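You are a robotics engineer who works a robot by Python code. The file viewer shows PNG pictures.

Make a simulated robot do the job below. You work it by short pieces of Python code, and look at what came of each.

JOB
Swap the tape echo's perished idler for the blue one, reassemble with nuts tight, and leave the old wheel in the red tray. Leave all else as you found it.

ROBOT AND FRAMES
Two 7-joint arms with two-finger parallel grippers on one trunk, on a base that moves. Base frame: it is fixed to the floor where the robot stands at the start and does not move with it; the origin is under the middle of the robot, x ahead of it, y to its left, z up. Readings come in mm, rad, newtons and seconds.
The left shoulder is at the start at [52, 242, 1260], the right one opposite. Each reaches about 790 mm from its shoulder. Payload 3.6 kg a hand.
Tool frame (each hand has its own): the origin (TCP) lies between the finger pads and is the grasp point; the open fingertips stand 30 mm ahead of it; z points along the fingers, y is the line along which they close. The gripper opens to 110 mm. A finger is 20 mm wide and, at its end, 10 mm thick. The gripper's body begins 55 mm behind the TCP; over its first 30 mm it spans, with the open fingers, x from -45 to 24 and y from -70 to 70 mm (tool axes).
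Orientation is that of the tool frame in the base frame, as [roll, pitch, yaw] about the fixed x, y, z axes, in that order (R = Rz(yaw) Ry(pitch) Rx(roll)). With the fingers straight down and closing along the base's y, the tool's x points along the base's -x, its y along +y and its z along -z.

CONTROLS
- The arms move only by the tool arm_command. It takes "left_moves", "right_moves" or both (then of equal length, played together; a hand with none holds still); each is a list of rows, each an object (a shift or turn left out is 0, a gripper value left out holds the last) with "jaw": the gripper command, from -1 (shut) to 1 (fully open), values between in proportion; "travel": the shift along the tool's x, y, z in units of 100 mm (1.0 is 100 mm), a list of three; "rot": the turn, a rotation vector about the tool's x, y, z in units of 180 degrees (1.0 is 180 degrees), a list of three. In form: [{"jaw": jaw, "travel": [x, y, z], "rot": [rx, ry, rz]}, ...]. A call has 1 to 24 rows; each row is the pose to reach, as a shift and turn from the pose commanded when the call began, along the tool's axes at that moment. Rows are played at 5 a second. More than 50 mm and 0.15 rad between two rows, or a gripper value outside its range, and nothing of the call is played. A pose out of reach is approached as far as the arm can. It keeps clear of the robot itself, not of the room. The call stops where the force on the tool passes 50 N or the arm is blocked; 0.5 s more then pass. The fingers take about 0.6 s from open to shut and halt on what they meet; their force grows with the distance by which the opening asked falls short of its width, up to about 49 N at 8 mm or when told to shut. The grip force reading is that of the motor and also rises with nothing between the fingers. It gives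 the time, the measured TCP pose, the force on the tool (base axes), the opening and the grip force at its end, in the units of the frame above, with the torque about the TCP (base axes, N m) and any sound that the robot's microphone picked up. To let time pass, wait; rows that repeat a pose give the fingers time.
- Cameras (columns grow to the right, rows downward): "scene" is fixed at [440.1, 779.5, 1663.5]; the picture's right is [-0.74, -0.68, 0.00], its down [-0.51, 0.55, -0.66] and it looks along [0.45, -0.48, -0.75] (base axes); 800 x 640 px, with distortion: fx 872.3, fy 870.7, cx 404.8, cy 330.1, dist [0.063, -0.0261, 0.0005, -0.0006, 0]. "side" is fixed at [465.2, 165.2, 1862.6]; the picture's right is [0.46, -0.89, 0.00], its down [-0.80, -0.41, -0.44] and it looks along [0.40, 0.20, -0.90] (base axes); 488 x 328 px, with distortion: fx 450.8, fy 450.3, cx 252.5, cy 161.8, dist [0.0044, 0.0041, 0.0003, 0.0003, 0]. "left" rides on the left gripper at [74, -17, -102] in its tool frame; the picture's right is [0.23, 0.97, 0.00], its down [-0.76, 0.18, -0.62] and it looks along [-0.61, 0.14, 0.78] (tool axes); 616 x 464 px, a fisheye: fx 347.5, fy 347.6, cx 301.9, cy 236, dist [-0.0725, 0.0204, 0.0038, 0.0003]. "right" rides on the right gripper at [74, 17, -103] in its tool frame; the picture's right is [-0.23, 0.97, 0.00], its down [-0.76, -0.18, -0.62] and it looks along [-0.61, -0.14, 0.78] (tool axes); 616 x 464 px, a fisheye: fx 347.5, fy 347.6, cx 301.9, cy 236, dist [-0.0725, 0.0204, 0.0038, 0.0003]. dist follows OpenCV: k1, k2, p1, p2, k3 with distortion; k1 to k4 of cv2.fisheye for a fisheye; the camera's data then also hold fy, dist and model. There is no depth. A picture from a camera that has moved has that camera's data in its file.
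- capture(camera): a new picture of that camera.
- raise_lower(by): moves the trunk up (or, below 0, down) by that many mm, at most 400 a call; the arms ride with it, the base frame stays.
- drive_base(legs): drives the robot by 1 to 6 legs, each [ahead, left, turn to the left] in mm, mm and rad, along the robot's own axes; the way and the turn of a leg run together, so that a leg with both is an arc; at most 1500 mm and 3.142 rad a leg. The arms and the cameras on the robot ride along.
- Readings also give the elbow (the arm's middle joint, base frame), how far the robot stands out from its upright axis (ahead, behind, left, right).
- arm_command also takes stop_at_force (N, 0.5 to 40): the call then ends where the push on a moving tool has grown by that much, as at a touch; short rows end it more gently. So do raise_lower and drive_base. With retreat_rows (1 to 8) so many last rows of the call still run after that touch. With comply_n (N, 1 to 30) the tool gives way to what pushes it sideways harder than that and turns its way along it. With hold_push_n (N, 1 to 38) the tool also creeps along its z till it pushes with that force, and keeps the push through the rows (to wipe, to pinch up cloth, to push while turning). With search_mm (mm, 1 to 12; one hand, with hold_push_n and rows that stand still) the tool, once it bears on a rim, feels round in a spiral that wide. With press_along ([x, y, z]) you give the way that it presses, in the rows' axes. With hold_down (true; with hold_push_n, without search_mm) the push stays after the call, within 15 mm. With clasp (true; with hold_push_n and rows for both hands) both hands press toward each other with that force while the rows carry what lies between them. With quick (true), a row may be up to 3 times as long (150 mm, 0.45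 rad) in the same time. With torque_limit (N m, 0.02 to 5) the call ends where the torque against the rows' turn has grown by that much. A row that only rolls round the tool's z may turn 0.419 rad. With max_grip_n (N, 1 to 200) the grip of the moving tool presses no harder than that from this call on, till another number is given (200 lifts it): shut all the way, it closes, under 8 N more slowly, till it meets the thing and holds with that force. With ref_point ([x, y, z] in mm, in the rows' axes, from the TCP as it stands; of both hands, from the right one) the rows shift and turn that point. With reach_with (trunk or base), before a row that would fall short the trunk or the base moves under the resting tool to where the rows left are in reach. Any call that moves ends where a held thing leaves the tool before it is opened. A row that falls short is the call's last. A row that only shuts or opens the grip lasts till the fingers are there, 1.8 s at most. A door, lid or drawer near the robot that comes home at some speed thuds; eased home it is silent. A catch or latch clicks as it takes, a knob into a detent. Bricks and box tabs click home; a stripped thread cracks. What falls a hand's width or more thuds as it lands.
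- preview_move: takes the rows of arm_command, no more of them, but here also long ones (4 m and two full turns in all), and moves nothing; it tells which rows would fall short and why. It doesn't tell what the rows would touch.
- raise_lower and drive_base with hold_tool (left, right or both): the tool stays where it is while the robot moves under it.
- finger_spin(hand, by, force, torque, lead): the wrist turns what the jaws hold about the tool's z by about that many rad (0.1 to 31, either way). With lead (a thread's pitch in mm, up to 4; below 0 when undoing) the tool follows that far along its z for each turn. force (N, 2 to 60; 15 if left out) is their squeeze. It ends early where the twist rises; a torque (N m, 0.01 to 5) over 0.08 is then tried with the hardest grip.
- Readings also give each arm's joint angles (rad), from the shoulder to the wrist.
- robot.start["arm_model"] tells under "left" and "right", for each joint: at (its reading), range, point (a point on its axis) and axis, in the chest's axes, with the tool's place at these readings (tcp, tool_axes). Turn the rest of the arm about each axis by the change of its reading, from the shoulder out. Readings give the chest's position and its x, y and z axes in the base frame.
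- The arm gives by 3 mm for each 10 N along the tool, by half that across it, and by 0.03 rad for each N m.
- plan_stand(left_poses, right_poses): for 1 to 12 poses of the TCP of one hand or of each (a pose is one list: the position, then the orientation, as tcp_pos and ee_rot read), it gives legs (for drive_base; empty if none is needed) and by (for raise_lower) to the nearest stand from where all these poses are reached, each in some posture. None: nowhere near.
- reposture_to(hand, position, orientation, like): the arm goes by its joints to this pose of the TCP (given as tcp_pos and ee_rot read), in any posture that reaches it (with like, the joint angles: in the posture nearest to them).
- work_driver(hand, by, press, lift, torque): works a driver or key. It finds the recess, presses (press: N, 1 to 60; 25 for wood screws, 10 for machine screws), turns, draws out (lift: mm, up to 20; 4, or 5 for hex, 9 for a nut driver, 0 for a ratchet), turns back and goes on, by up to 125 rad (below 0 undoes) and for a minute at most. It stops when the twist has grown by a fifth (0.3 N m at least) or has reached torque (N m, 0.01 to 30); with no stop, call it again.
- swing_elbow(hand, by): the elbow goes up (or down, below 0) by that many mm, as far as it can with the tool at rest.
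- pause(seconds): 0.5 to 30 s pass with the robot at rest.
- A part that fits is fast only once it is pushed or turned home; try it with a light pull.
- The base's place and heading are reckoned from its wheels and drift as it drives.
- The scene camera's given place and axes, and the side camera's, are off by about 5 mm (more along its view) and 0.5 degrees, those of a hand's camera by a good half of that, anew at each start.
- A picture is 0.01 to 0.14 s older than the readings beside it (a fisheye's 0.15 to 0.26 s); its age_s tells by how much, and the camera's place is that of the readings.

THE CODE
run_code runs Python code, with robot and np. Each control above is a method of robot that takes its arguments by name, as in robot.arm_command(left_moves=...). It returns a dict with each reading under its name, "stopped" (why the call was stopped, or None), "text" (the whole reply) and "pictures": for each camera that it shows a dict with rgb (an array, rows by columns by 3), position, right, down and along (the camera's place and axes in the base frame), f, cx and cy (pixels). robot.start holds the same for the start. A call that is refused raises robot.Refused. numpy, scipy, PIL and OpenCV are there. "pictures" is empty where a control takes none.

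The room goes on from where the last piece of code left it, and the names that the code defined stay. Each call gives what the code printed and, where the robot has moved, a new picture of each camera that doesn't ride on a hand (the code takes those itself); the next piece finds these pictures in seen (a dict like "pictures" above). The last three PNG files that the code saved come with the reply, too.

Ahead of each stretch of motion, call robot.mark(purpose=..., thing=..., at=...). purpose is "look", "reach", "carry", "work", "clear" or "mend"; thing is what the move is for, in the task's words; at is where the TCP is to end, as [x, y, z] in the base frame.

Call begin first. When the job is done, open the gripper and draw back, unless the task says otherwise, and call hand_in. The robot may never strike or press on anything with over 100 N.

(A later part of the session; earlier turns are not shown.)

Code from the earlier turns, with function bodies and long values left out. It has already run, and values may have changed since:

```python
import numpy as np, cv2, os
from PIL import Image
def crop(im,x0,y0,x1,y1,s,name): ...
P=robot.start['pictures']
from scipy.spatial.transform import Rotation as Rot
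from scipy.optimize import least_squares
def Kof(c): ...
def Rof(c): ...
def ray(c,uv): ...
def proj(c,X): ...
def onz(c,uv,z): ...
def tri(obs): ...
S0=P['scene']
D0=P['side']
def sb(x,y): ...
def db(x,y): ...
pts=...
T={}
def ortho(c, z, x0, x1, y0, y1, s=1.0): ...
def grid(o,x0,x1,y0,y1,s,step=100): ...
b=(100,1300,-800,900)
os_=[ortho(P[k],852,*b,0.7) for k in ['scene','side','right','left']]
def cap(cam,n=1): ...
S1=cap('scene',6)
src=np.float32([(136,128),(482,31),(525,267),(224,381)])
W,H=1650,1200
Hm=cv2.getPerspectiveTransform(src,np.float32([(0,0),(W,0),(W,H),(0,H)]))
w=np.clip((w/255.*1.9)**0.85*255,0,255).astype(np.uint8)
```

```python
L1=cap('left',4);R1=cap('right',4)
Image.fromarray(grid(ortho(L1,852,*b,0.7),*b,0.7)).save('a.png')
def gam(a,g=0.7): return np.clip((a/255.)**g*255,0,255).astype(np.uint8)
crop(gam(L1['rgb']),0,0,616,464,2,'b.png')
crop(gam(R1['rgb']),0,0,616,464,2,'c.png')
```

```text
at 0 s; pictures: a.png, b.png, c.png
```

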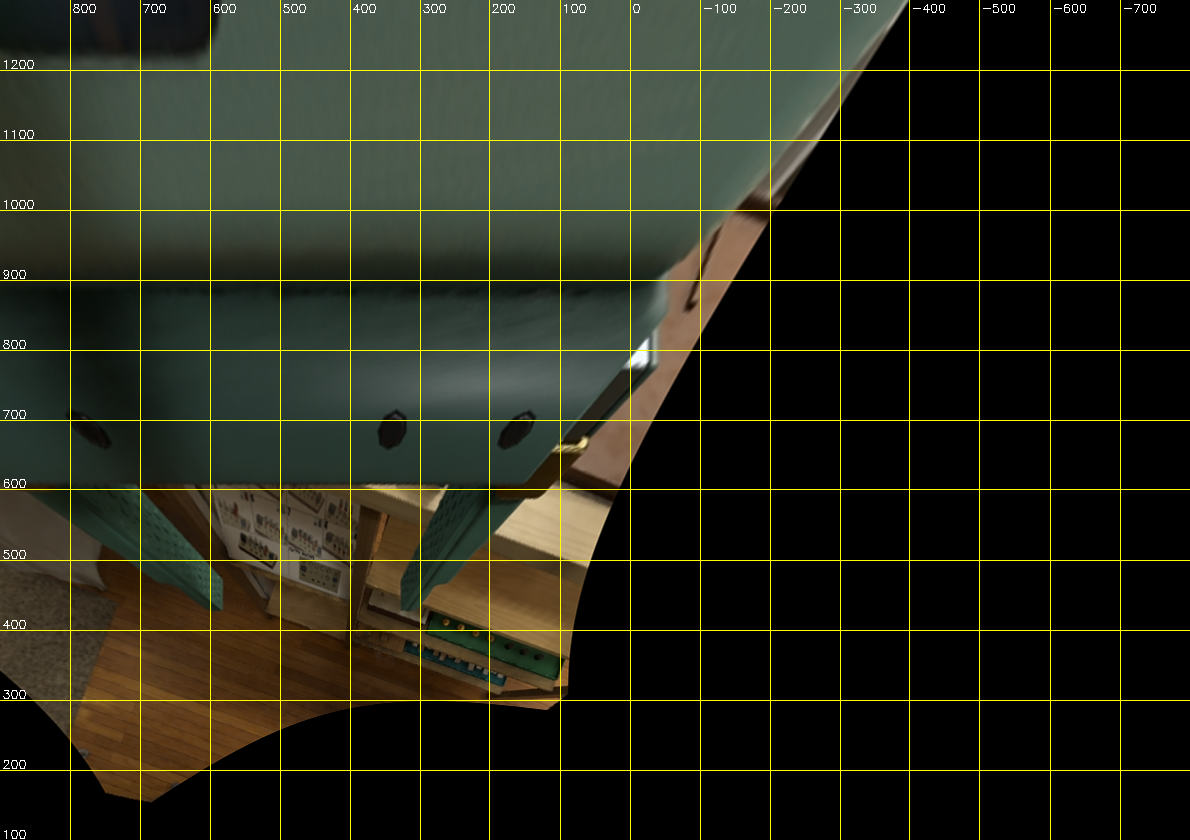

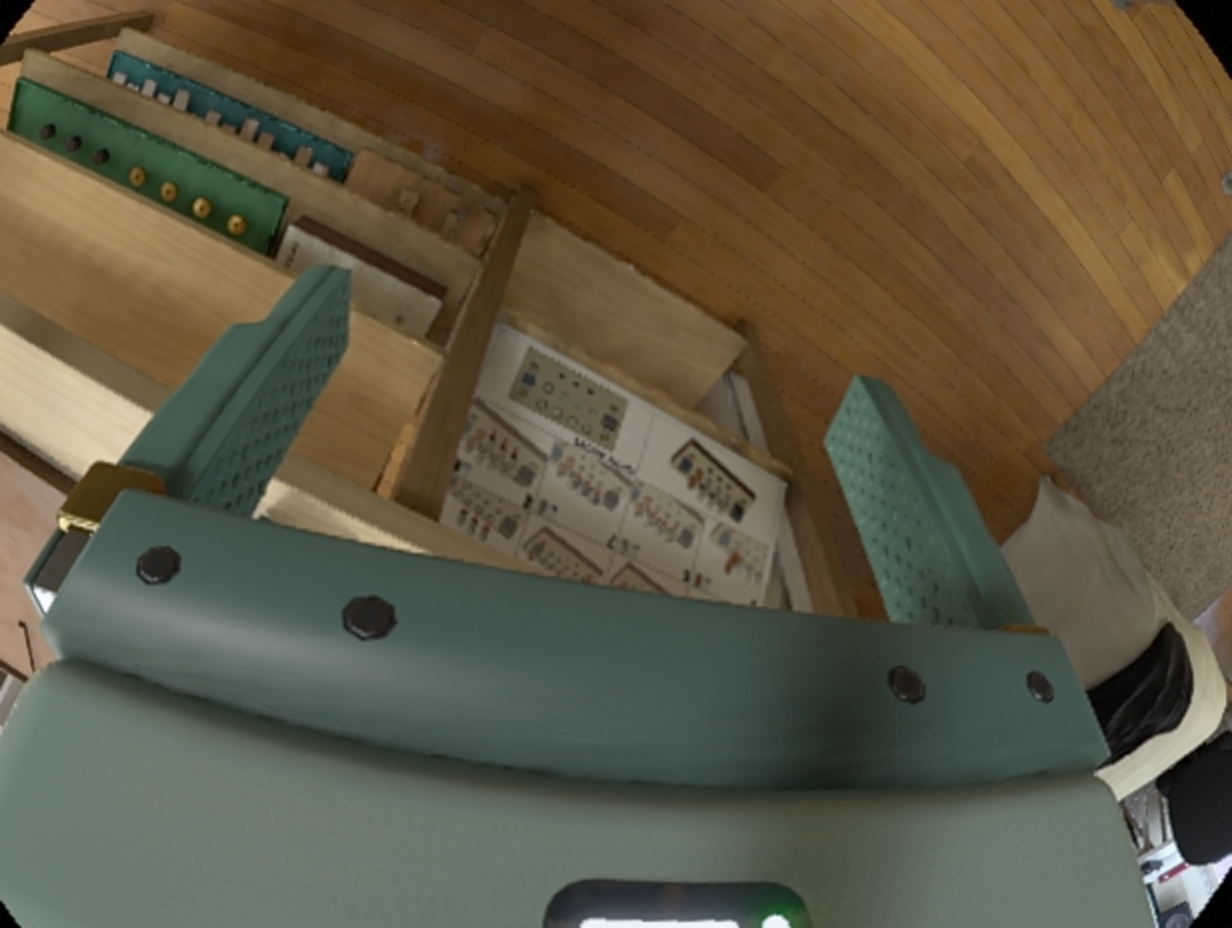

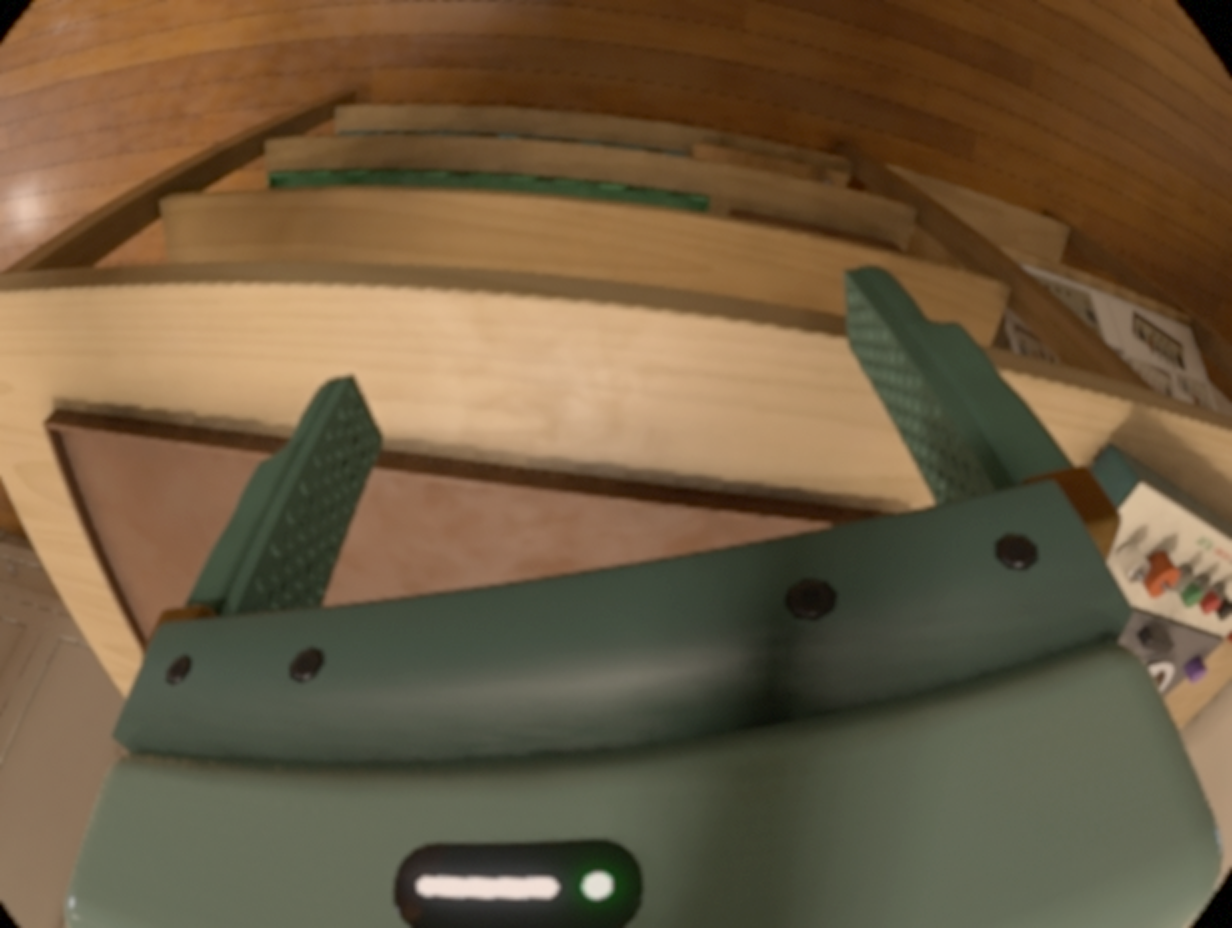

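```python
th=np.radians(-20);U=np.array([np.cos(th),np.sin(th),0]);V=np.array([-np.sin(th),np.cos(th),0])
def uv_(X): return np.array([X@U,X@V,X[2]])
def xy_(u,v,z=0): return u*U+v*V+np.array([0,0,z])
for n,c,p in [('legmid',L1,(262,93)),('legleft',L1,(371,160)),('legright',L1,(75,8)),('rug',L1,(524,222)),('bed',L1,(522,238)),('bed2',L1,(500,277)),('legmidR',R1,(423,72)),('legrightR',R1,(177,46))]:
    X=onz(c,p,0);print(n,X,uv_(X))
for n,a,bb in [('shelf1',(219,173),(503,143)),('shelf2',(241,131),(457,105)),('shelf3',(252,101),(425,80)),('box',(372,170),(534,113))]:
    X,e=tri([(L1,a),(R1,bb)]);print(n,X,uv_(X),e)
for k in T: print(k,uv_(T[k]))
def pose(X,yaw): return [float(X[0]),float(X[1]),float(X[2]),np.pi,0,float(np.pi+yaw)]
ye=np.radians(-33.5)
Lp=[pose(T['nutL']+[0,0,20],ye),pose(T['capL']+[0,0,80],ye),pose(T['purL']+[0,0,20],ye),pose([915,645,890],ye),pose([790,380,900],ye)]
Rp=[pose(T['nutR']+[0,0,20],ye),pose(T['capR']+[0,0,80],ye),pose(T['purR']+[0,0,20],ye),pose([775,360,1000],ye),pose([700,-20,890],th)]
print(robot.plan_stand(left_poses=Lp,right_poses=Rp))
print(robot.plan_stand(left_poses=Lp,right_poses=Rp+[pose([820,-155,900],th)]))
```

```text
legmid [614.46 356.54   0.  ] [455.45 545.2    0.  ]
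legleft [774.68 794.43   0.  ] [ 456.25 1011.48    0.  ]
legright [ 335.9  -419.52    0.  ] [ 459.13 -279.33    0.  ]
rug [ 850.65 1667.85    0.  ] [ 228.91 1858.2     0.  ]
bed [ 941.36 1723.05    0.  ] [ 295.27 1941.11    0.  ]
bed2 [1217.13 1757.46    0.  ] [ 542.64 2067.76    0.  ]
legmidR [620.54 366.2    0.  ] [457.87 556.35   0.  ]
legrightR [ 340.2  -411.14    0.  ] [ 460.3  -269.99    0.  ]
shelf1 [619.48 337.   589.65] [466.86 528.55 589.65] [array([-0.3,  2.2]), array([-0.5, -2.1])]
shelf2 [628.49 342.04 342.57] [473.61 536.37 342.57] [array([-0.1,  0.6]), array([-0.2, -0.6])]
shelf3 [619.67 336.66 103.77] [467.16 528.29 103.77] [array([-0.1,  0.7]), array([-0.2, -0.6])]
box [770.01 777.48 101.3 ] [457.66 993.95 101.3 ] [array([-0.1,  0.6]), array([-0.1, -0.5])]
nutL [738.45 711.81 917.45]
nutR [676.25 444.54 915.77]
capL [685.02 641.67 939.03]
capR [659.19 530.38 938.31]
purL [657.9  727.31 921.05]
purR [597.48 466.2  917.75]
cFL [549.76 782.38 896.18]
cFR [473.82 465.15 896.06]
cBL [766.82 730.28 900.78]
cBR [694.67 413.54 898.7 ]
mL [630.8  762.45 901.51]
mR [555.35 447.67 901.92]
blk [563.7  657.16 926.15]
red [555.03 618.64 925.21]
grn [546.26 579.82 923.36]
trayA [663.18 839.25 875.17]
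trayB [709.01 960.32 876.15]
trayC [610.42 998.27 873.37]
trayD [564.35 877.35 866.53]
matFL [549.26 332.19 852.89]
rib1 [824.25 229.57 861.13]
rib1b [952.1  227.69 859.75]
shTL [ 944.96  779.64 1113.13]
shTR [ 945.12  361.72 1111.56]
shBL [794.07 779.1  855.54]
shBR [793.8  365.48 854.68]
{'stopped': None, 'text': 'legs: [[300.0, 375.0, 0.0], [0.0, 0.0, -0.262]]\nby: -200.0', 'legs': [[300.0, 375.0, 0.0], [0.0, 0.0, -0.262]], 'by': -200.0, 'pictures': {}}
{'stopped': None, 'text': 'legs: [[300.0, 375.0, 0.0], [0.0, 0.0, -0.262]]\nby: -200.0', 'legs': [[300.0, 375.0, 0.0], [0.0, 0.0, -0.262]], 'by': -200.0, 'pictures': {}}
at 0 s; pictures: scene, side
```

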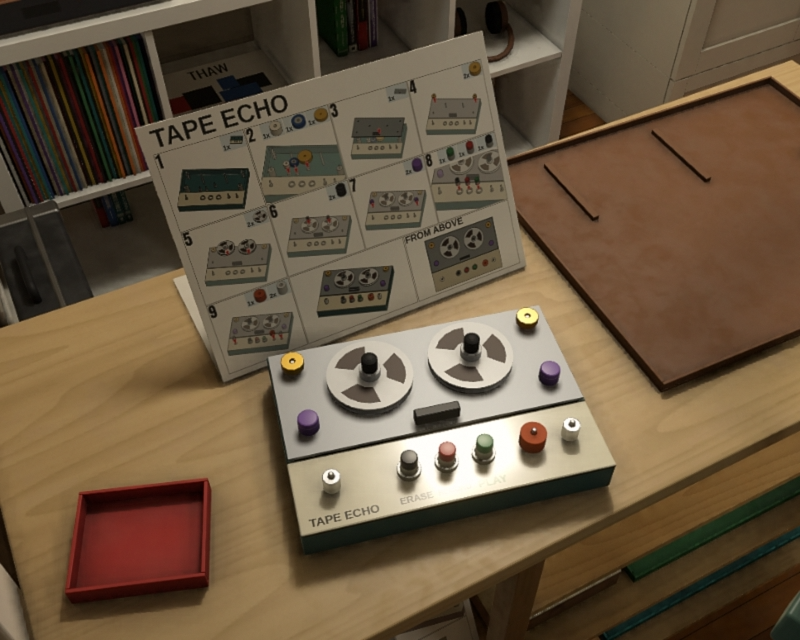

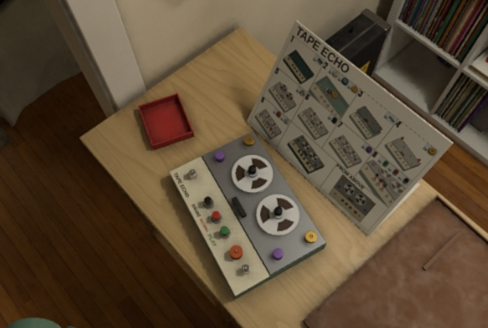

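```python
AM=robot.start['arm_model']
def fk(h,q,chest=None):
    m=AM[h];R=np.eye(3);t=np.zeros(3);pts=[]
    for i in range(7):
        a=np.array(m['axis'][i]);a/=np.linalg.norm(a);p=np.array(m['point'][i])
        pts.append(R@p+t)
        Ri=Rot.from_rotvec(a*(q[i]-m['at'][i])).as_matrix()
        t=R@(p-Ri@p)+t;R=R@Ri
    X=R@np.array(m['tcp'])+t;Rt=R@np.array(m['tool_axes']).T
    pts=np.array(pts)
    if chest is not None:
        cp,ca=chest;X=cp+ca.T@X;Rt=ca.T@Rt;pts=cp+pts@ca
    return X,Rt,pts
ch0=(np.array(robot.start['chest position']),np.array(robot.start['chest axes']))
for h in ['left','right']:
    X,Rt,pp=fk(h,robot.start[h+'_joint angles'],ch0);print(X,robot.start[h+'_tcp_pos']);print(pp)
def Rdown(yaw): return Rot.from_euler('xyz',[np.pi,0,np.pi+yaw]).as_matrix()
def ik(h,X,R,q0,chest,w=0.5):
    lo,hi=np.array(AM[h]['range']).T
    def f(q):
        Y,Rt,_=fk(h,q,chest)
        return np.r_[Y-X,200*Rot.from_matrix(Rt@R.T).as_rotvec(),w*(q-q0)]
    s=least_squares(f,np.clip(q0,lo+.03,hi-.03),bounds=(lo+.02,hi-.02))
    return s.x,np.linalg.norm(s.fun[:6])
for x in [600,650,700,750,800,850,900]:
    print(x,robot.plan_stand(left_poses=[pose([x,242,920],0)],right_poses=[pose([x,-242,920],0)])['text'].replace('\n',' '))
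```

```text
[ 366.59  436.06 1040.8 ] [366.4, 436.9, 1040.3]
[[  51.55  173.8  1259.14]
 [  51.55  241.9  1259.12]
 [  62.92  331.09 1284.95]
 [ 117.33  538.15 1337.01]
 [ 207.37  522.25 1305.47]
 [ 366.44  435.87 1230.77]
 [ 366.51  435.89 1175.85]]
[ 410.13   -6.2  1023.59] [411.5, -6.7, 1024.2]
[[  51.54 -173.5  1259.11]
 [  51.54 -241.6  1259.12]
 [ 142.51 -263.4  1262.43]
 [ 361.63 -286.61 1265.04]
 [ 397.09 -198.21 1248.69]
 [ 410.64   -6.04 1213.54]
 [ 410.51   -6.09 1158.63]]
600 legs: [] by: -200.0
650 legs: [[150.0, 0.0, 0.0]] by: 0.0
700 legs: [[150.0, 0.0, 0.0]] by: -100.0
750 legs: [[150.0, 0.0, 0.0]] by: -200.0
800 legs: [[225.0, 75.0, 0.0]] by: -200.0
850 legs: [[225.0, 150.0, 0.0]] by: -300.0
900 legs: [[225.0, 150.0, 0.0]] by: -300.0
at 0 s; pictures: scene, side
```

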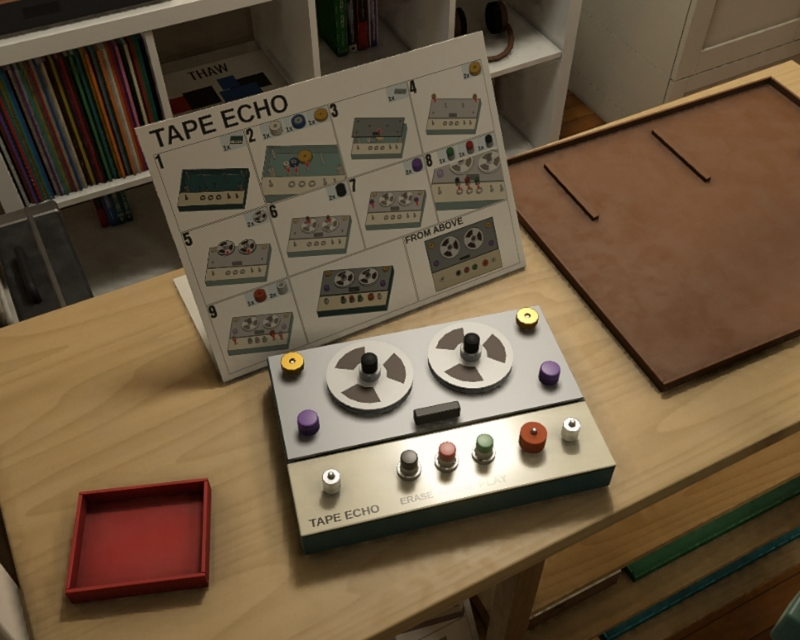

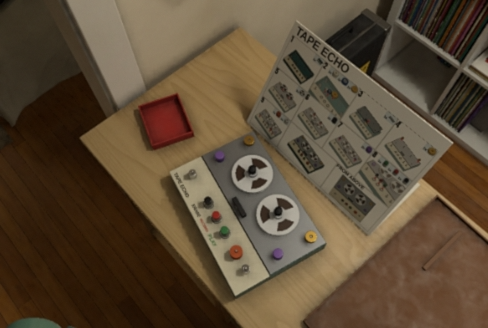

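```python
ST=dict(robot.start)
def cur(h):
    return np.array(ST[h+'_tcp_pos'],float),Rot.from_euler('xyz',ST[h+'_ee_rot']).as_matrix()
def row(X0,R0,X,R,jaw=None):
    d={'travel':[float(a) for a in R0.T@(np.array(X)-X0)/100],'rot':[float(a) for a in Rot.from_matrix(R0.T@R).as_rotvec()/np.pi]}
    if jaw is not None:d['jaw']=float(jaw)
    return d
X0,R0=cur('right')
for x in [560,590,620,650,700,750,800]:
    r=robot.preview_move(right_moves=[row(X0,R0,[x,-242,920],Rdown(0))]);print(x,r['text'])
    q,e=ik('right',np.array([x,-242,920]),Rdown(0),np.array(ST['right_joint angles']),ch0);print(q,e)
```

```text
560 every row is in reach
[ 1.51  0.55 -1.83  1.19 -1.97  1.44 -2.9 ] 0.0026620677742135498
590 every row is in reach
[ 1.65  0.4  -2.17  0.99 -1.57  1.25 -2.98] 2.193429339172811
620 right hand would fall short: row 1 (row 1: joint 7 at its end (1 is at the shoulder); short by 31.0 mm and 0.0 rad; another posture of the arm reaches the last pose; with reach_with the robot looks for a place from which the rows are in reach)
[ 1.62  0.34 -2.16  0.87 -1.57  1.24 -2.98] 16.7599216243294
650 right hand would fall short: row 1 (row 1: joint 7 at its end (1 is at the shoulder); short by 65.0 mm and 0.0 rad; the last pose is in reach with the trunk moved by -150.0 mm; with reach_with the robot looks for a place from which the rows are in reach)
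[ 1.6   0.29 -2.16  0.77 -1.57  1.21 -2.98] 32.33528185396893
700 right hand would fall short: row 1 (row 1: joint 7 at its end (1 is at the shoulder); short by 118.0 mm and 0.0 rad; the last pose is in reach with the trunk moved by -150.0 mm; with reach_with the robot looks for a place from which the rows are in reach)
[ 1.56  0.22 -2.14  0.61 -1.57  1.15 -2.98] 60.74902270156132
750 right hand would fall short: row 1 (row 1: joint 7 at its end (1 is at the shoulder); short by 170.0 mm and 0.0 rad; the last pose is in reach with the trunk moved by -300.0 mm; with reach_with the robot looks for a place from which the rows are in reach)
[ 1.53  0.17 -2.12  0.48 -1.57  1.07 -2.98] 92.280808823183
800 right hand would fall short: row 1 (row 1: joint 7 at its end (1 is at the shoulder); short by 220.0 mm and 0.0 rad; no clear posture reaches the last pose from here; it does with the base 100.0 mm ahead and 0.0 to the left and the trunk moved by -300.0; with reach_with the robot looks for a place from which the rows are in reach)
[ 1.51  0.14 -2.1   0.39 -1.57  0.98 -2.98] 126.63117832856358
at 0 s; pictures: scene, side
```

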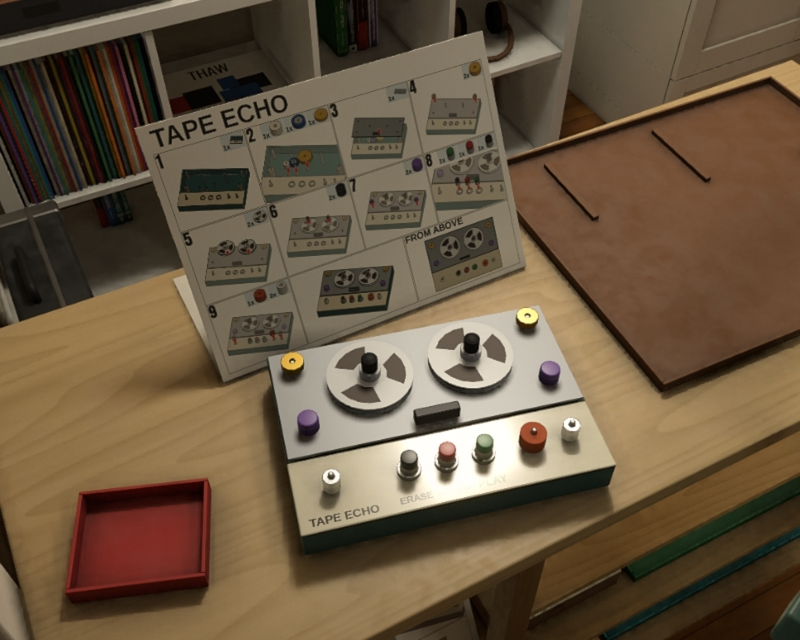

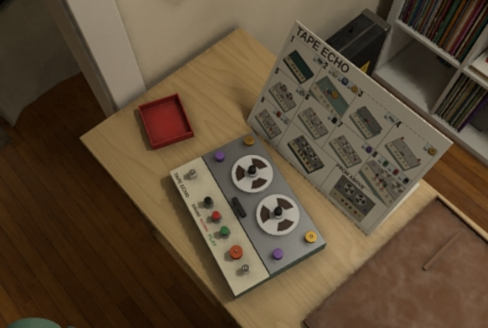

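```python
def chest_at(u0,v0,hd,dx,dz,pitch):
    Rb=Rot.from_euler('z',hd).as_matrix()
    Rc=Rb@Rot.from_euler('y',pitch).as_matrix()
    return (xy_(u0,v0)+Rb@np.array([32+dx,0,1260+dz]),Rc.T)
ch=chest_at(110,520,th,80,-170,0.3)
tg={'left':[('capL',xy_(685,642,955)),('nutL',xy_(738,712,935)),('purL',xy_(658,727,935)),('idler',xy_(630,640,890)),('tray',xy_(636,919,890)),('reelP',xy_(770,850,890)),('front',xy_(500,880,885))],
'right':[('capR',xy_(659,530,955)),('nutR',xy_(676,444,935)),('purR',xy_(597,466,935)),('handle',xy_(605,597,935)),('idler',xy_(630,640,890)),('mat1',xy_(600,270,885)),('mat2',xy_(700,250,885)),('ribs',xy_(830,135,900))]}
for h in tg:
    for yaw in ([-33.5,-80,-123.5] if h=='left' else [-33.5,-80,-123.5,10,56.5]):
        print(h,yaw)
        for n,X in tg[h]:
            q0=np.array([1.0,0.7,-1.2,1.4,-2.0,1.4,-1.5]) if h=='right' else np.array([-1.0,.7,1.2,1.4,2.0,-1.4,1.5])
            q0=np.array(ST[h+'_joint angles'])
            q,e=ik(h,X,Rdown(np.radians(yaw)),q0,ch);print('  ',n,q,round(e,1))
```

```text
left -33.5
   capL [-1.13  2.55  1.57  1.7   2.29 -1.88  1.47] 23.3
   nutL [-1.13  2.55  1.48  1.43  2.28 -1.87  1.19] 8.8
   purL [-0.63  2.55  0.81  1.79  2.43 -1.36  1.04] 0.0
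   idler [-1.13  2.55  1.39  1.88  2.16 -1.69  1.55] 7.1
   tray [-0.49  2.15  0.47  1.77  2.29 -1.32  0.61] 0.0
   reelP [-0.91  2.55  0.82  1.14  2.51 -1.47  0.53] 0.0
   front [ 0.05  1.88  0.06  2.35  2.07 -1.45  1.  ] 0.0
left -80
   capL [-1.13  2.55  1.57  1.7   2.29 -1.88  0.66] 23.3
   nutL [-1.13  2.55  1.48  1.43  2.28 -1.87  0.38] 8.8
   purL [-0.64  2.54  0.83  1.79  2.42 -1.38  0.24] 0.0
   idler [-1.13  2.55  1.39  1.88  2.16 -1.69  0.73] 7.1
   tray [-0.55  2.1   0.58  1.77  2.26 -1.41 -0.15] 0.0
   reelP [-0.92  2.54  0.83  1.14  2.51 -1.47 -0.28] 0.0
   front [-0.06  1.72  0.26  2.35  2.1  -1.67  0.28] 0.0
left -123.5
   capL [-1.13  2.55  1.57  1.7   2.29 -1.88 -0.1 ] 23.3
   nutL [-1.13  2.55  1.48  1.43  2.28 -1.87 -0.38] 8.8
   purL [-0.71  2.49  0.94  1.79  2.38 -1.47 -0.45] 0.0
   idler [-1.13  2.55  1.39  1.88  2.16 -1.69 -0.03] 7.1
   tray [-0.6   2.06  0.67  1.77  2.24 -1.47 -0.87] 0.0
   reelP [-0.96  2.51  0.93  1.14  2.45 -1.53 -0.99] 0.0
   front [-0.14  1.69  0.35  2.35  2.11 -1.72 -0.46] 0.0
right -33.5
   capR [ 2.07  0.14 -1.64  1.43 -1.98  1.89 -2.24] 0.0
   nutR [ 2.04  0.38 -1.68  1.56 -2.    1.85 -2.32] 0.0
   purR [ 2.03  0.4  -1.62  1.86 -2.02  1.87 -2.04] 0.0
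   handle [ 2.01 -0.02 -1.61  1.46 -2.02  1.87 -2.03] 0.0
   idler [ 1.93 -0.19 -1.66  1.18 -2.05  1.81 -2.11] 0.0
   mat1 [ 1.99  0.99 -1.74  2.06 -2.1   1.78 -2.39] 0.0
   mat2 [ 1.99  0.81 -1.78  1.6  -2.03  1.75 -2.67] 0.0
   ribs [ 2.16  0.59 -2.25  0.95 -1.57  1.42 -2.98] 39.9
right -80
   capR [ 2.01  0.14 -1.57  1.43 -2.09  1.97 -1.46] 0.0
   nutR [ 1.98  0.38 -1.6   1.56 -2.1   1.94 -1.54] 0.0
   purR [ 1.94  0.4  -1.52  1.86 -2.14  1.99 -1.28] 0.0
   handle [ 1.95 -0.02 -1.53  1.46 -2.15  1.98 -1.26] 0.0
   idler [ 1.87 -0.19 -1.59  1.18 -2.16  1.89 -1.34] 0.0
   mat1 [ 1.89  0.99 -1.63  2.06 -2.17  1.86 -1.62] 0.0
   mat2 [ 1.93  0.82 -1.68  1.6  -2.1   1.81 -1.89] 0.0
   ribs [ 1.89  0.33 -1.71  0.2  -2.04  1.89 -2.84] 2.7
right -123.5
   capR [ 1.93  0.14 -1.46  1.43 -2.24  2.09 -0.76] 0.0
   nutR [ 1.9   0.38 -1.48  1.56 -2.24  2.06 -0.84] 0.0
   purR [ 1.83  0.39 -1.39  1.86 -2.31  2.16 -0.61] 0.0
   handle [ 1.86 -0.03 -1.43  1.46 -2.33  2.12 -0.58] 0.0
   idler [ 1.8  -0.19 -1.49  1.18 -2.32  1.99 -0.63] 0.0
   mat1 [ 1.78  0.99 -1.5   2.06 -2.25  1.94 -0.9 ] 0.0
   mat2 [ 1.85  0.82 -1.56  1.6  -2.2   1.89 -1.17] 0.0
   ribs [ 1.89  0.33 -1.69  0.2  -2.06  1.89 -2.08] 2.7
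right 10
   capR [ 2.1   0.14 -1.69  1.43 -1.91  1.84 -2.98] 0.0
   nutR [ 2.31  0.31 -2.05  1.58 -1.57  1.48 -2.98] 3.5
   purR [ 2.08  0.4  -1.69  1.86 -1.95  1.79 -2.78] 0.0
   handle [ 2.06 -0.02 -1.66  1.46 -1.94  1.81 -2.77] 0.0
   idler [ 1.96 -0.19 -1.71  1.18 -1.97  1.76 -2.85] 0.0
   mat1 [ 2.59  0.72 -2.54  2.07 -1.57  1.14 -2.98] 2.2
   mat2 [ 2.49  0.61 -2.53  1.78 -1.57  1.07 -2.98] 37.5
   ribs [ 2.37  0.63 -2.55  1.42 -1.71  0.94 -2.98] 106.0
right 56.5
   capR [ 2.54  0.08 -2.19  1.85 -1.57  0.97 -2.98] 80.2
   nutR [ 2.64  0.15 -2.45  1.97 -1.57  0.74 -2.98] 82.6
   purR [ 2.61  0.2  -2.26  2.1  -1.57  0.94 -2.98] 55.6
   handle [ 2.43 -0.05 -2.04  1.76 -1.57  1.12 -2.98] 58.1
   idler [ 2.33 -0.2  -2.11  1.57 -1.57  1.04 -2.98] 62.6
   mat1 [ 2.58  0.63 -2.55  2.32 -2.07  1.04 -2.98] 78.8
   mat2 [ 2.48  0.62 -2.55  2.05 -2.14  0.93 -2.98] 110.3
   ribs [ 2.31  0.75 -2.55  1.62 -2.35  0.65 -2.98] 169.0
at 0 s; pictures: none, as the robot has not moved
```

```python
for yaw in [-33.5,10]:
  for seed in [[1.7,0.6,-1.65,1.6,1.5,-1.6,0.5],[1.7,0.6,-1.65,1.6,-2,1.6,-2]]:
    print(yaw,seed)
    for n,X in tg['left']:
        q,e=ik('left',X,Rdown(np.radians(yaw)),np.array(seed),ch);print('  ',n,q,round(e,1),uv_(fk('left',q,ch)[2][3]))
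for z in [1150,1200]:
  for seed in [[1.7,0.6,-1.65,1.6,1.5,-1.6,0.5]]:
    q,e=ik('left',np.array([430,260,z]),Rdown(np.radians(-13.5)),np.array(seed),ch0);print(z,q,e,fk('left',q,ch0)[2][3])
  q,e=ik('right',np.array([440,-110,z]),Rdown(np.radians(-13.5)),np.array(ST['right_joint angles']),ch0);print(z,q,e,fk('right',q,ch0)[2][3])
```

```text
-33.5 [1.7, 0.6, -1.65, 1.6, 1.5, -1.6, 0.5]
   capL [ 2.16  0.48 -1.8   1.58  2.39 -1.79  1.38] 0.0 [ 520.2   879.46 1162.59]
   nutL [ 2.05  0.55 -1.73  1.37  2.32 -1.87  1.17] 0.0 [ 517.95  900.19 1129.5 ]
   purL [ 2.15  0.75 -1.81  1.79  2.31 -1.78  1.32] 0.0 [ 479.83  954.31 1145.98]
   idler [ 2.07  0.55 -1.83  1.85  2.19 -1.65  1.52] 0.0 [ 516.9   901.44 1132.04]
   tray [ 1.93  1.22 -1.66  1.77  2.17 -1.86  0.9 ] 0.0 [ 375.17 1044.39 1089.95]
   reelP [ 1.87  0.71 -1.59  1.14  2.18 -1.89  0.8 ] 0.0 [ 495.87  943.2  1084.59]
   front [ 1.83  1.53 -1.57  2.35  2.14 -1.88  1.19] 0.0 [ 283.28 1071.88 1083.13]
-33.5 [1.7, 0.6, -1.65, 1.6, -2, 1.6, -2]
   capL [ 2.12  0.48 -1.74  1.58 -1.93  1.84 -2.89] 0.0 [ 522.07  881.15 1152.66]
   nutL [ 2.32  0.48 -2.18  1.45 -1.57  1.47 -2.98] 13.1 [ 506.5   884.43 1195.75]
   purL [ 2.12  0.76 -1.77  1.79 -1.97  1.82 -2.94] 0.0 [ 480.64  955.33 1139.22]
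   idler [ 2.01  0.56 -1.76  1.85 -2.01  1.72 -2.63] 0.0 [ 517.62  904.03 1118.1 ]
   tray [ 2.59  1.06 -2.55  1.9  -1.85  1.36 -2.98] 34.6 [ 381.37 1025.84 1176.61]
   reelP [ 2.36  0.64 -2.44  1.45 -1.57  1.19 -2.98] 47.2 [ 482.18  932.82 1186.85]
   front [ 2.74  1.43 -2.55  2.37 -2.12  1.73 -2.98] 13.0 [ 297.93 1067.94 1115.64]
10 [1.7, 0.6, -1.65, 1.6, 1.5, -1.6, 0.5]
   capL [ 2.27  0.45 -1.94  1.58  2.43 -1.66  2.05] 0.0 [ 514.9   872.42 1187.68]
   nutL [ 2.13  0.53 -1.87  1.37  2.37 -1.76  1.86] 0.0 [ 515.94  896.24 1149.45]
   purL [ 2.26  0.73 -1.96  1.79  2.33 -1.66  2.01] 0.0 [ 477.08  948.65 1169.59]
   idler [ 2.17  0.52 -1.96  1.85  2.21 -1.52  2.21] 0.0 [ 514.85  893.85 1158.39]
   tray [ 2.    1.22 -1.75  1.77  2.18 -1.82  1.65] 0.0 [ 375.39 1044.06 1097.18]
   reelP [ 1.94  0.71 -1.71  1.14  2.23 -1.81  1.52] 0.0 [ 496.12  942.39 1097.46]
   front [ 1.84  1.53 -1.58  2.35  2.14 -1.87  1.95] 0.0 [ 283.29 1071.88 1083.27]
10 [1.7, 0.6, -1.65, 1.6, -2, 1.6, -2]
   capL [ 2.08  0.49 -1.68  1.58 -1.99  1.89 -2.15] 0.0 [ 523.73  882.37 1142.93]
   nutL [ 2.05  0.55 -1.74  1.37 -1.99  1.86 -2.4 ] 0.0 [ 517.86  899.87 1131.02]
   purL [ 2.06  0.77 -1.7   1.79 -2.03  1.88 -2.2 ] 0.0 [ 481.81  956.64 1128.31]
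   idler [ 1.95  0.57 -1.68  1.85 -2.09  1.79 -1.9 ] 0.0 [ 518.04  905.93 1103.1 ]
   tray [ 1.98  1.22 -1.72  1.77 -2.12  1.83 -2.65] 0.0 [ 375.41 1044.13 1095.13]
   reelP [ 1.97  0.7  -1.78  1.14 -1.99  1.78 -2.75] 0.0 [ 496.39  941.41 1104.06]
   front [ 1.83  1.53 -1.56  2.35 -2.2   1.88 -2.39] 0.0 [ 283.4  1071.86 1083.05]
1150 [ 2.14  0.94 -1.91  1.94  2.43 -1.84  1.29] 0.0022597342175579467 [ 238.92  477.49 1346.05]
1150 [ 1.95  0.53 -1.68  1.8  -1.92  1.89 -2.25] 0.0004852642861285716 [ 323.96 -375.14 1337.69]
1200 [ 2.29  0.9  -1.95  1.88  2.59 -1.92  1.29] 0.0025733049358399934 [ 231.43  470.29 1375.94]
1200 [ 2.05  0.52 -1.65  1.75 -1.87  1.98 -2.34] 0.0007297493363604826 [ 316.59 -370.65 1365.47]
at 0 s; pictures: none, as the robot has not moved
```

```python
from scipy.spatial.transform import Slerp
LOG=[]
def upd(r):
    for k,v in r.items():
        if k not in('pictures','text'): ST[k]=v
    LOG.append({k:v for k,v in r.items() if k!='pictures'})
    return r
def brief(r,h):
    X,R=cur(h);e=Rot.from_matrix(R).as_euler('xyz')
    tilt=R[:2,2]
    print(h,'t',r.get('t'),'pos',X,'yaw %.1f'%(((np.degrees(e[2]))%360)-180),'tilt(mrad)',tilt*1000,'F',r.get(h+'_ft_force'),'T',r.get(h+'_torque'),'open',r.get(h+'_opening'),'grip',r.get(h+'_grip_force'),'stopped',r.get('stopped'))
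    known=('t:','left_','right_','trunk travel','robot x','stands out','chest ')
    for l in r['text'].split('\n'):
        if not l.startswith(known): print('   >>',l)
def J(mm): return float(np.clip(mm/55-1,-1,1))
def dense(X0,wps,blend):
    pts=[np.array(X0,float)]+[np.array(w,float) for w in wps]
    out=[pts[0]]
    for i in range(1,len(pts)-1):
        a,b_,c=pts[i-1],pts[i],pts[i+1]
        la,lc=np.linalg.norm(b_-a),np.linalg.norm(c-b_)
        bl=blend[i-1] if np.ndim(blend) else blend
        p0=b_+(a-b_)/max(la,1e-6)*min(bl,la*(0.5 if i>1 else 0.7));p2=b_+(c-b_)/max(lc,1e-6)*min(bl,lc*(0.5 if i<len(pts)-2 else 0.7))
        for t in np.linspace(0,1,16): out.append((1-t)**2*p0+2*t*(1-t)*b_+t*t*p2)
    out.append(pts[-1]);out=np.array(out)
    s=np.r_[0,np.cumsum(np.linalg.norm(np.diff(out,axis=0),axis=1))]
    return out,s
def prof(n):
    v=np.array([min(1,(i+.8)/2.5,(n-i-.4)/3.0) for i in range(n)]);return np.cumsum(v)/v.sum()
def rows_for(h,wps,R=None,jaw=None,blend=40,v=42,n=None,rwin=(0,1),jwin=(0,1)):
    X0,R0=cur(h);R=R0 if R is None else R
    out,s=dense(X0,wps,blend);L=s[-1]
    rv=Rot.from_matrix(R0.T@R).as_rotvec();ang=np.linalg.norm(rv)
    def ok(m):
        f=prof(m);g=np.clip((f-rwin[0])/(rwin[1]-rwin[0]),0,1)
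        return np.diff(np.r_[0,f]).max()*L<=v and np.diff(np.r_[0,g]).max()*ang<=0.14
    m=1
    while not ok(m): m+=1
    if n: m=max(m,n)
    rows=[];o0=ST[h+'_opening']
    for f in prof(m):
        X=np.array([np.interp(f*L,s,out[:,k]) for k in range(3)])
        g=np.clip((f-rwin[0])/(rwin[1]-rwin[0]),0,1)
        j=None
        if jaw is not None:
            gj=np.clip((f-jwin[0])/(jwin[1]-jwin[0]),0,1);j=J(jaw) if gj>0 else None
        rows.append(row(X0,R0,X,R0@Rot.from_rotvec(rv*g).as_matrix(),j))
    return rows
def go(h,wps,R=None,jaw=None,blend=40,v=42,n=None,rwin=(0,1),jwin=(0,1),**kw):
    rows=rows_for(h,wps,R,jaw,blend,v,n,rwin,jwin)
    assert len(rows)<=24,len(rows)
    r=upd(robot.arm_command(**{h+'_moves':rows},**kw));brief(r,h);return r
def mark(p,thing,at): robot.mark(purpose=p,thing=thing,at=[float(a) for a in at])
def D(deg): return Rdown(np.radians(deg))
tgt=[450,-130,1190]
rows=rows_for('right',[tgt],D(-103.5),50);print(len(rows),robot.preview_move(right_moves=rows)['text'])
mark('look','blue idler wheel',tgt)
r=go('right',[tgt],D(-103.5),50)
print(r['text'],r['pictures'].keys())
R2=cap('right',3)
crop(gam(R2['rgb']),0,0,616,464,2,'a.png')
Image.fromarray(grid(ortho(R2,852,*b,0.7),*b,0.7)).save('b.png')
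```

```text
16 every row is in reach
right t 3.6 pos [ 450.4 -129.  1191. ] yaw -103.7 tilt(mrad) [-3.99  3.03] F [0.3, -0.1, 0.9] T [0.0, 0.03, 0.0] open 50.0 grip 0.0 stopped None
   >> right joints allow a turn about the tool's z of: [4.363, -2.094]
t: 3.6
left_tcp_pos: [366.3, 436.4, 1040.5]
left_ee_rot: [-3.14, 0.001, 3.141]
left_ft_force: [0.4, 0.8, 0.7]
left_torque: [-0.01, -0.02, -0.02]
left_opening: 110.3
left_grip_force: 0.1
left_joint angles: [-0.339, 1.88, 0.129, 2.011, 2.098, -1.386, 0.892]
left_elbow: [119.9, 535.3, 1342.0]
right_tcp_pos: [450.4, -129.0, 1191.0]
right_ee_rot: [-3.137, -0.002, 1.331]
right_ft_force: [0.3, -0.1, 0.9]
right_torque: [0.0, 0.03, 0.0]
right_opening: 50.0
right_grip_force: 0.0
right_joint angles: [1.911, 0.565, -1.522, 1.744, -2.053, 2.119, -0.857]
right_elbow: [321.3, -385.2, 1332.6]
right joints allow a turn about the tool's z of: [4.363, -2.094]
trunk travel left (down, up): [-375.0, 388.0]
robot x, y, heading: [-1.3, 2.5, 0.0]
stands out: [511.0, 300.0, 611.0, 447.0]
chest position: [32.1, 0.3, 1264.4]
chest axes: [[0.9961, 0.0, -0.0877], [0.0, 1.0, -0.0002], [0.0877, 0.0002, 0.9961]] dict_keys([])
at 4 s; pictures: scene, side, a.png, b.png
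```

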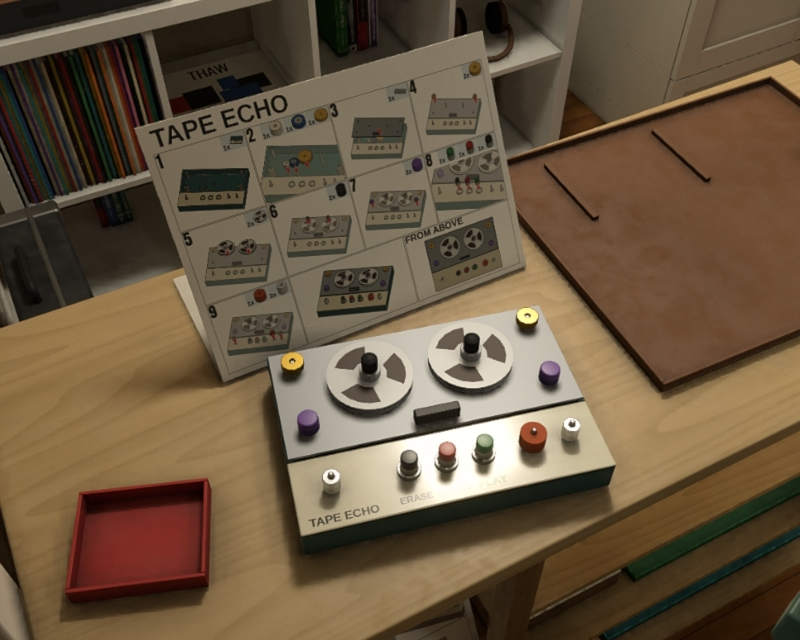

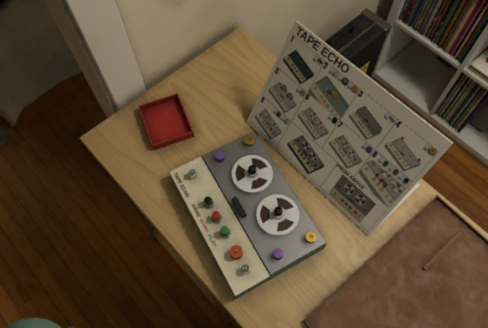

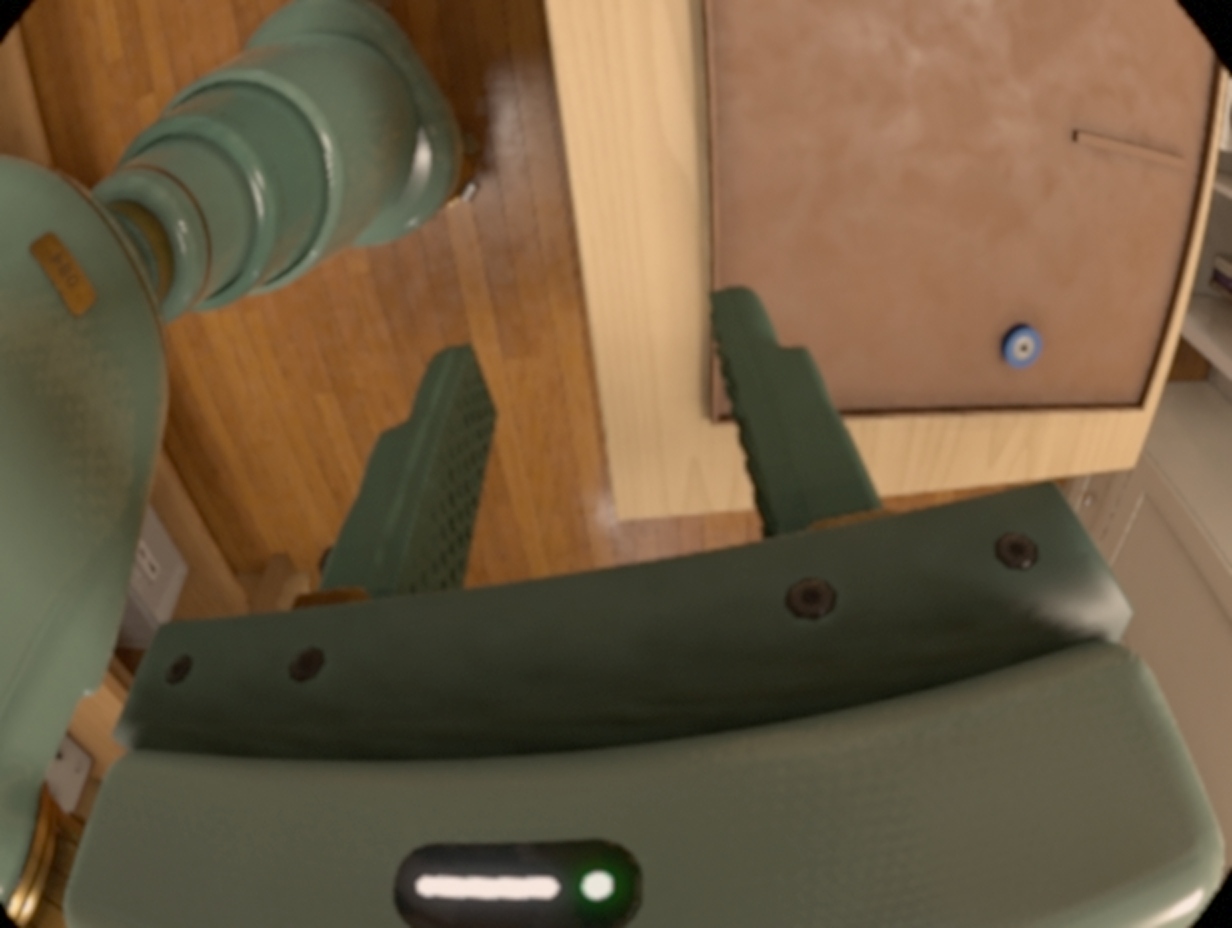

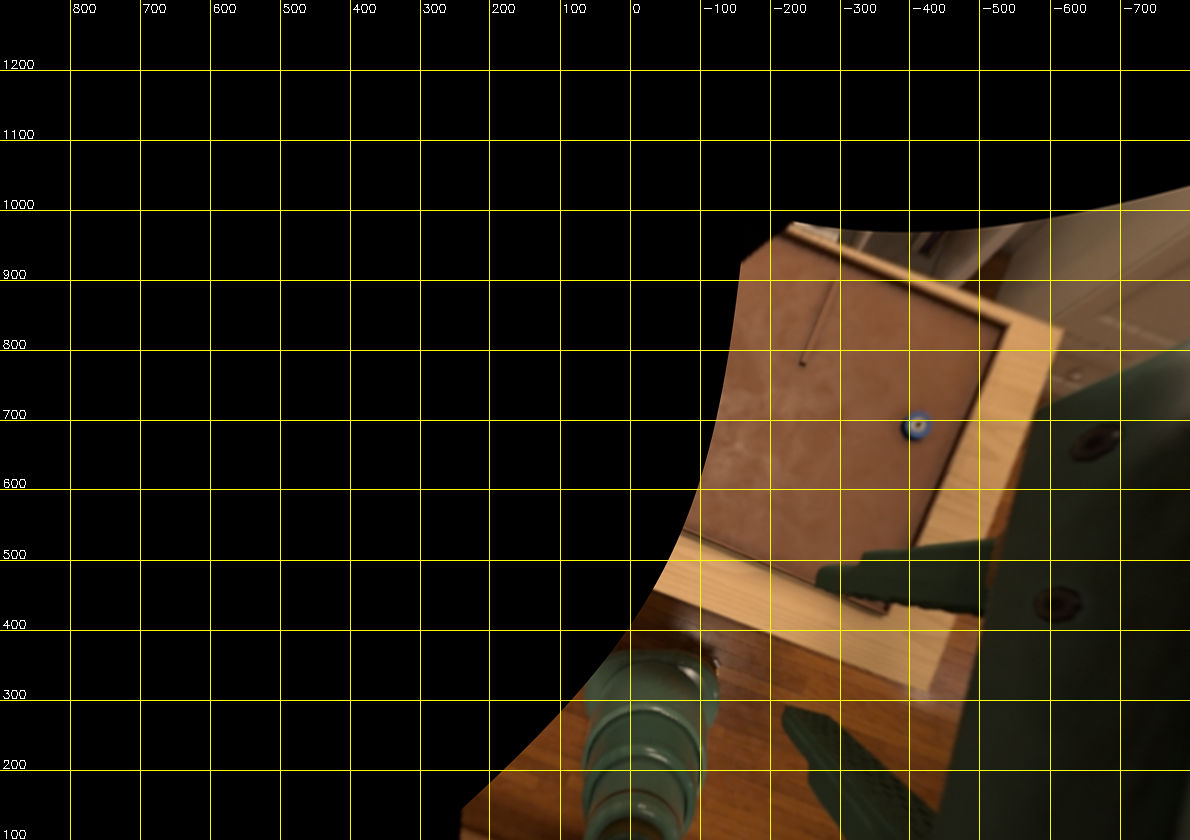

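```python
for z in [0,100,200,300]:
    print(z,[onz(R2,p,z)[:2] for p in [(229,75),(205,22),(222,105),(236,94),(165,0),(185,122)]])
blue0=onz(R2,(511.5,173),866);print(blue0,uv_(blue0))
yw=np.radians(-123.5)
Lp=[pose(xy_(738,712,935),yw),pose(xy_(685,642,1020),yw),pose(xy_(658,727,935),yw),pose(xy_(636,919,890),yw),pose(xy_(630,640,890),yw),pose(xy_(770,850,890),yw)]
Rp=[pose(xy_(676,444,935),yw),pose(xy_(659,530,1020),yw),pose(xy_(605,597,1000),yw),pose(xy_(630,640,890),yw),pose(xy_(830,135,900),yw),pose(blue0+[0,0,20],yw)]
r=robot.plan_stand(left_poses=Lp,right_poses=Rp);print(r['text'])
if r['legs']: print(uv_(np.array([r['legs'][0][0],r['legs'][0][1],0])))
```

```text
0 [array([ 121.47, -159.59]), array([152.79,  78.61]), array([  32.86, -252.36]), array([ 104.86, -241.46]), array([ 69.61, 255.32]), array([-140.81, -231.97])]
100 [array([ 149.7 , -151.99]), array([178.59,  67.79]), array([  67.95, -237.57]), array([ 134.37, -227.52]), array([101.86, 230.81]), array([ -92.28, -218.76])]
200 [array([ 177.92, -144.38]), array([204.4 ,  56.96]), array([ 103.03, -222.78]), array([ 163.88, -213.57]), array([134.1 , 206.31]), array([ -43.76, -205.55])]
300 [array([ 206.15, -136.77]), array([230.2 ,  46.13]), array([ 138.12, -208.  ]), array([ 193.4 , -199.63]), array([166.34, 181.8 ]), array([   4.77, -192.34])]
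[ 687.67 -399.11  866.  ] [ 782.7  -139.85  866.  ]
legs: None
by: None
at 4 s; pictures: scene, side
```

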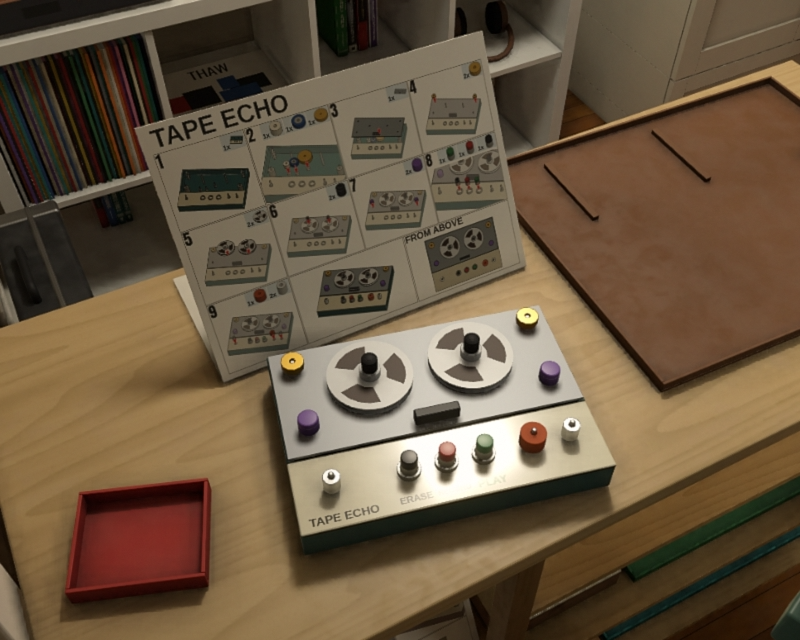

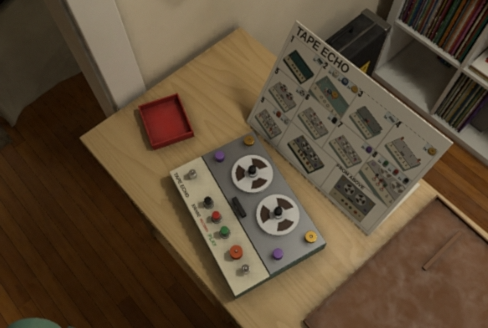

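```python
tL=np.array([480,242,1190.]);RL=D(-103.5)
q,e=ik('left',tL,RL,np.array([1.9,0.7,-1.65,1.6,2.2,-1.8,0]),ch0);print(q,e)
mark('reach','tape echo',tL)
r=upd(robot.reposture_to(hand='left',position=tL.tolist(),orientation=Rot.from_matrix(RL).as_euler('xyz').tolist(),like=q.tolist()));brief(r,'left');print(r['left_joint angles'])
mark('reach','tape echo',tL-[0,0,170])
r=upd(robot.raise_lower(by=-170));print(r['text'])
```

```text
[ 2.01  0.8  -1.68  1.68  2.54 -2.08 -0.22] 0.0008508982849677043
left t 8.0 pos [ 480.3  241.2 1189.9] yaw -103.5 tilt(mrad) [1.04 1.81] F [-0.3, -0.5, -0.2] T [-0.01, 0.0, -0.02] open 110.3 grip 0.1 stopped None
[2.002, 0.796, -1.669, 1.679, 2.534, -2.089, -0.209]
t: 10.6
left_tcp_pos: [479.4, 243.4, 1020.4]
left_ee_rot: [3.136, -0.003, 1.334]
left_ft_force: [-0.1, 0.6, -0.4]
left_torque: [0.01, 0.0, -0.01]
left_opening: 110.3
left_grip_force: 0.1
left_joint angles: [2.197, 0.911, -1.634, 1.927, 2.592, -2.115, -0.051]
left_elbow: [306.9, 473.8, 1162.5]
right_tcp_pos: [449.0, -128.6, 1020.8]
right_ee_rot: [3.14, 0.003, 1.332]
right_ft_force: [-0.5, -0.1, -0.4]
right_torque: [0.01, -0.06, 0.0]
right_opening: 50.0
right_grip_force: 0.1
right_joint angles: [2.175, 0.632, -1.571, 1.969, -1.906, 2.033, -0.66]
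right_elbow: [361.7, -401.6, 1179.9]
trunk travel left (down, up): [-205.0, 558.0]
robot x, y, heading: [-1.4, 2.5, 0.0]
stands out: [550.0, 300.0, 536.0, 462.0]
chest position: [87.8, 0.2, 1091.3]
chest axes: [[0.969, 0.0, -0.247], [0.0, 1.0, -0.0001], [0.247, 0.0001, 0.969]]
at 11 s; pictures: scene, side
```

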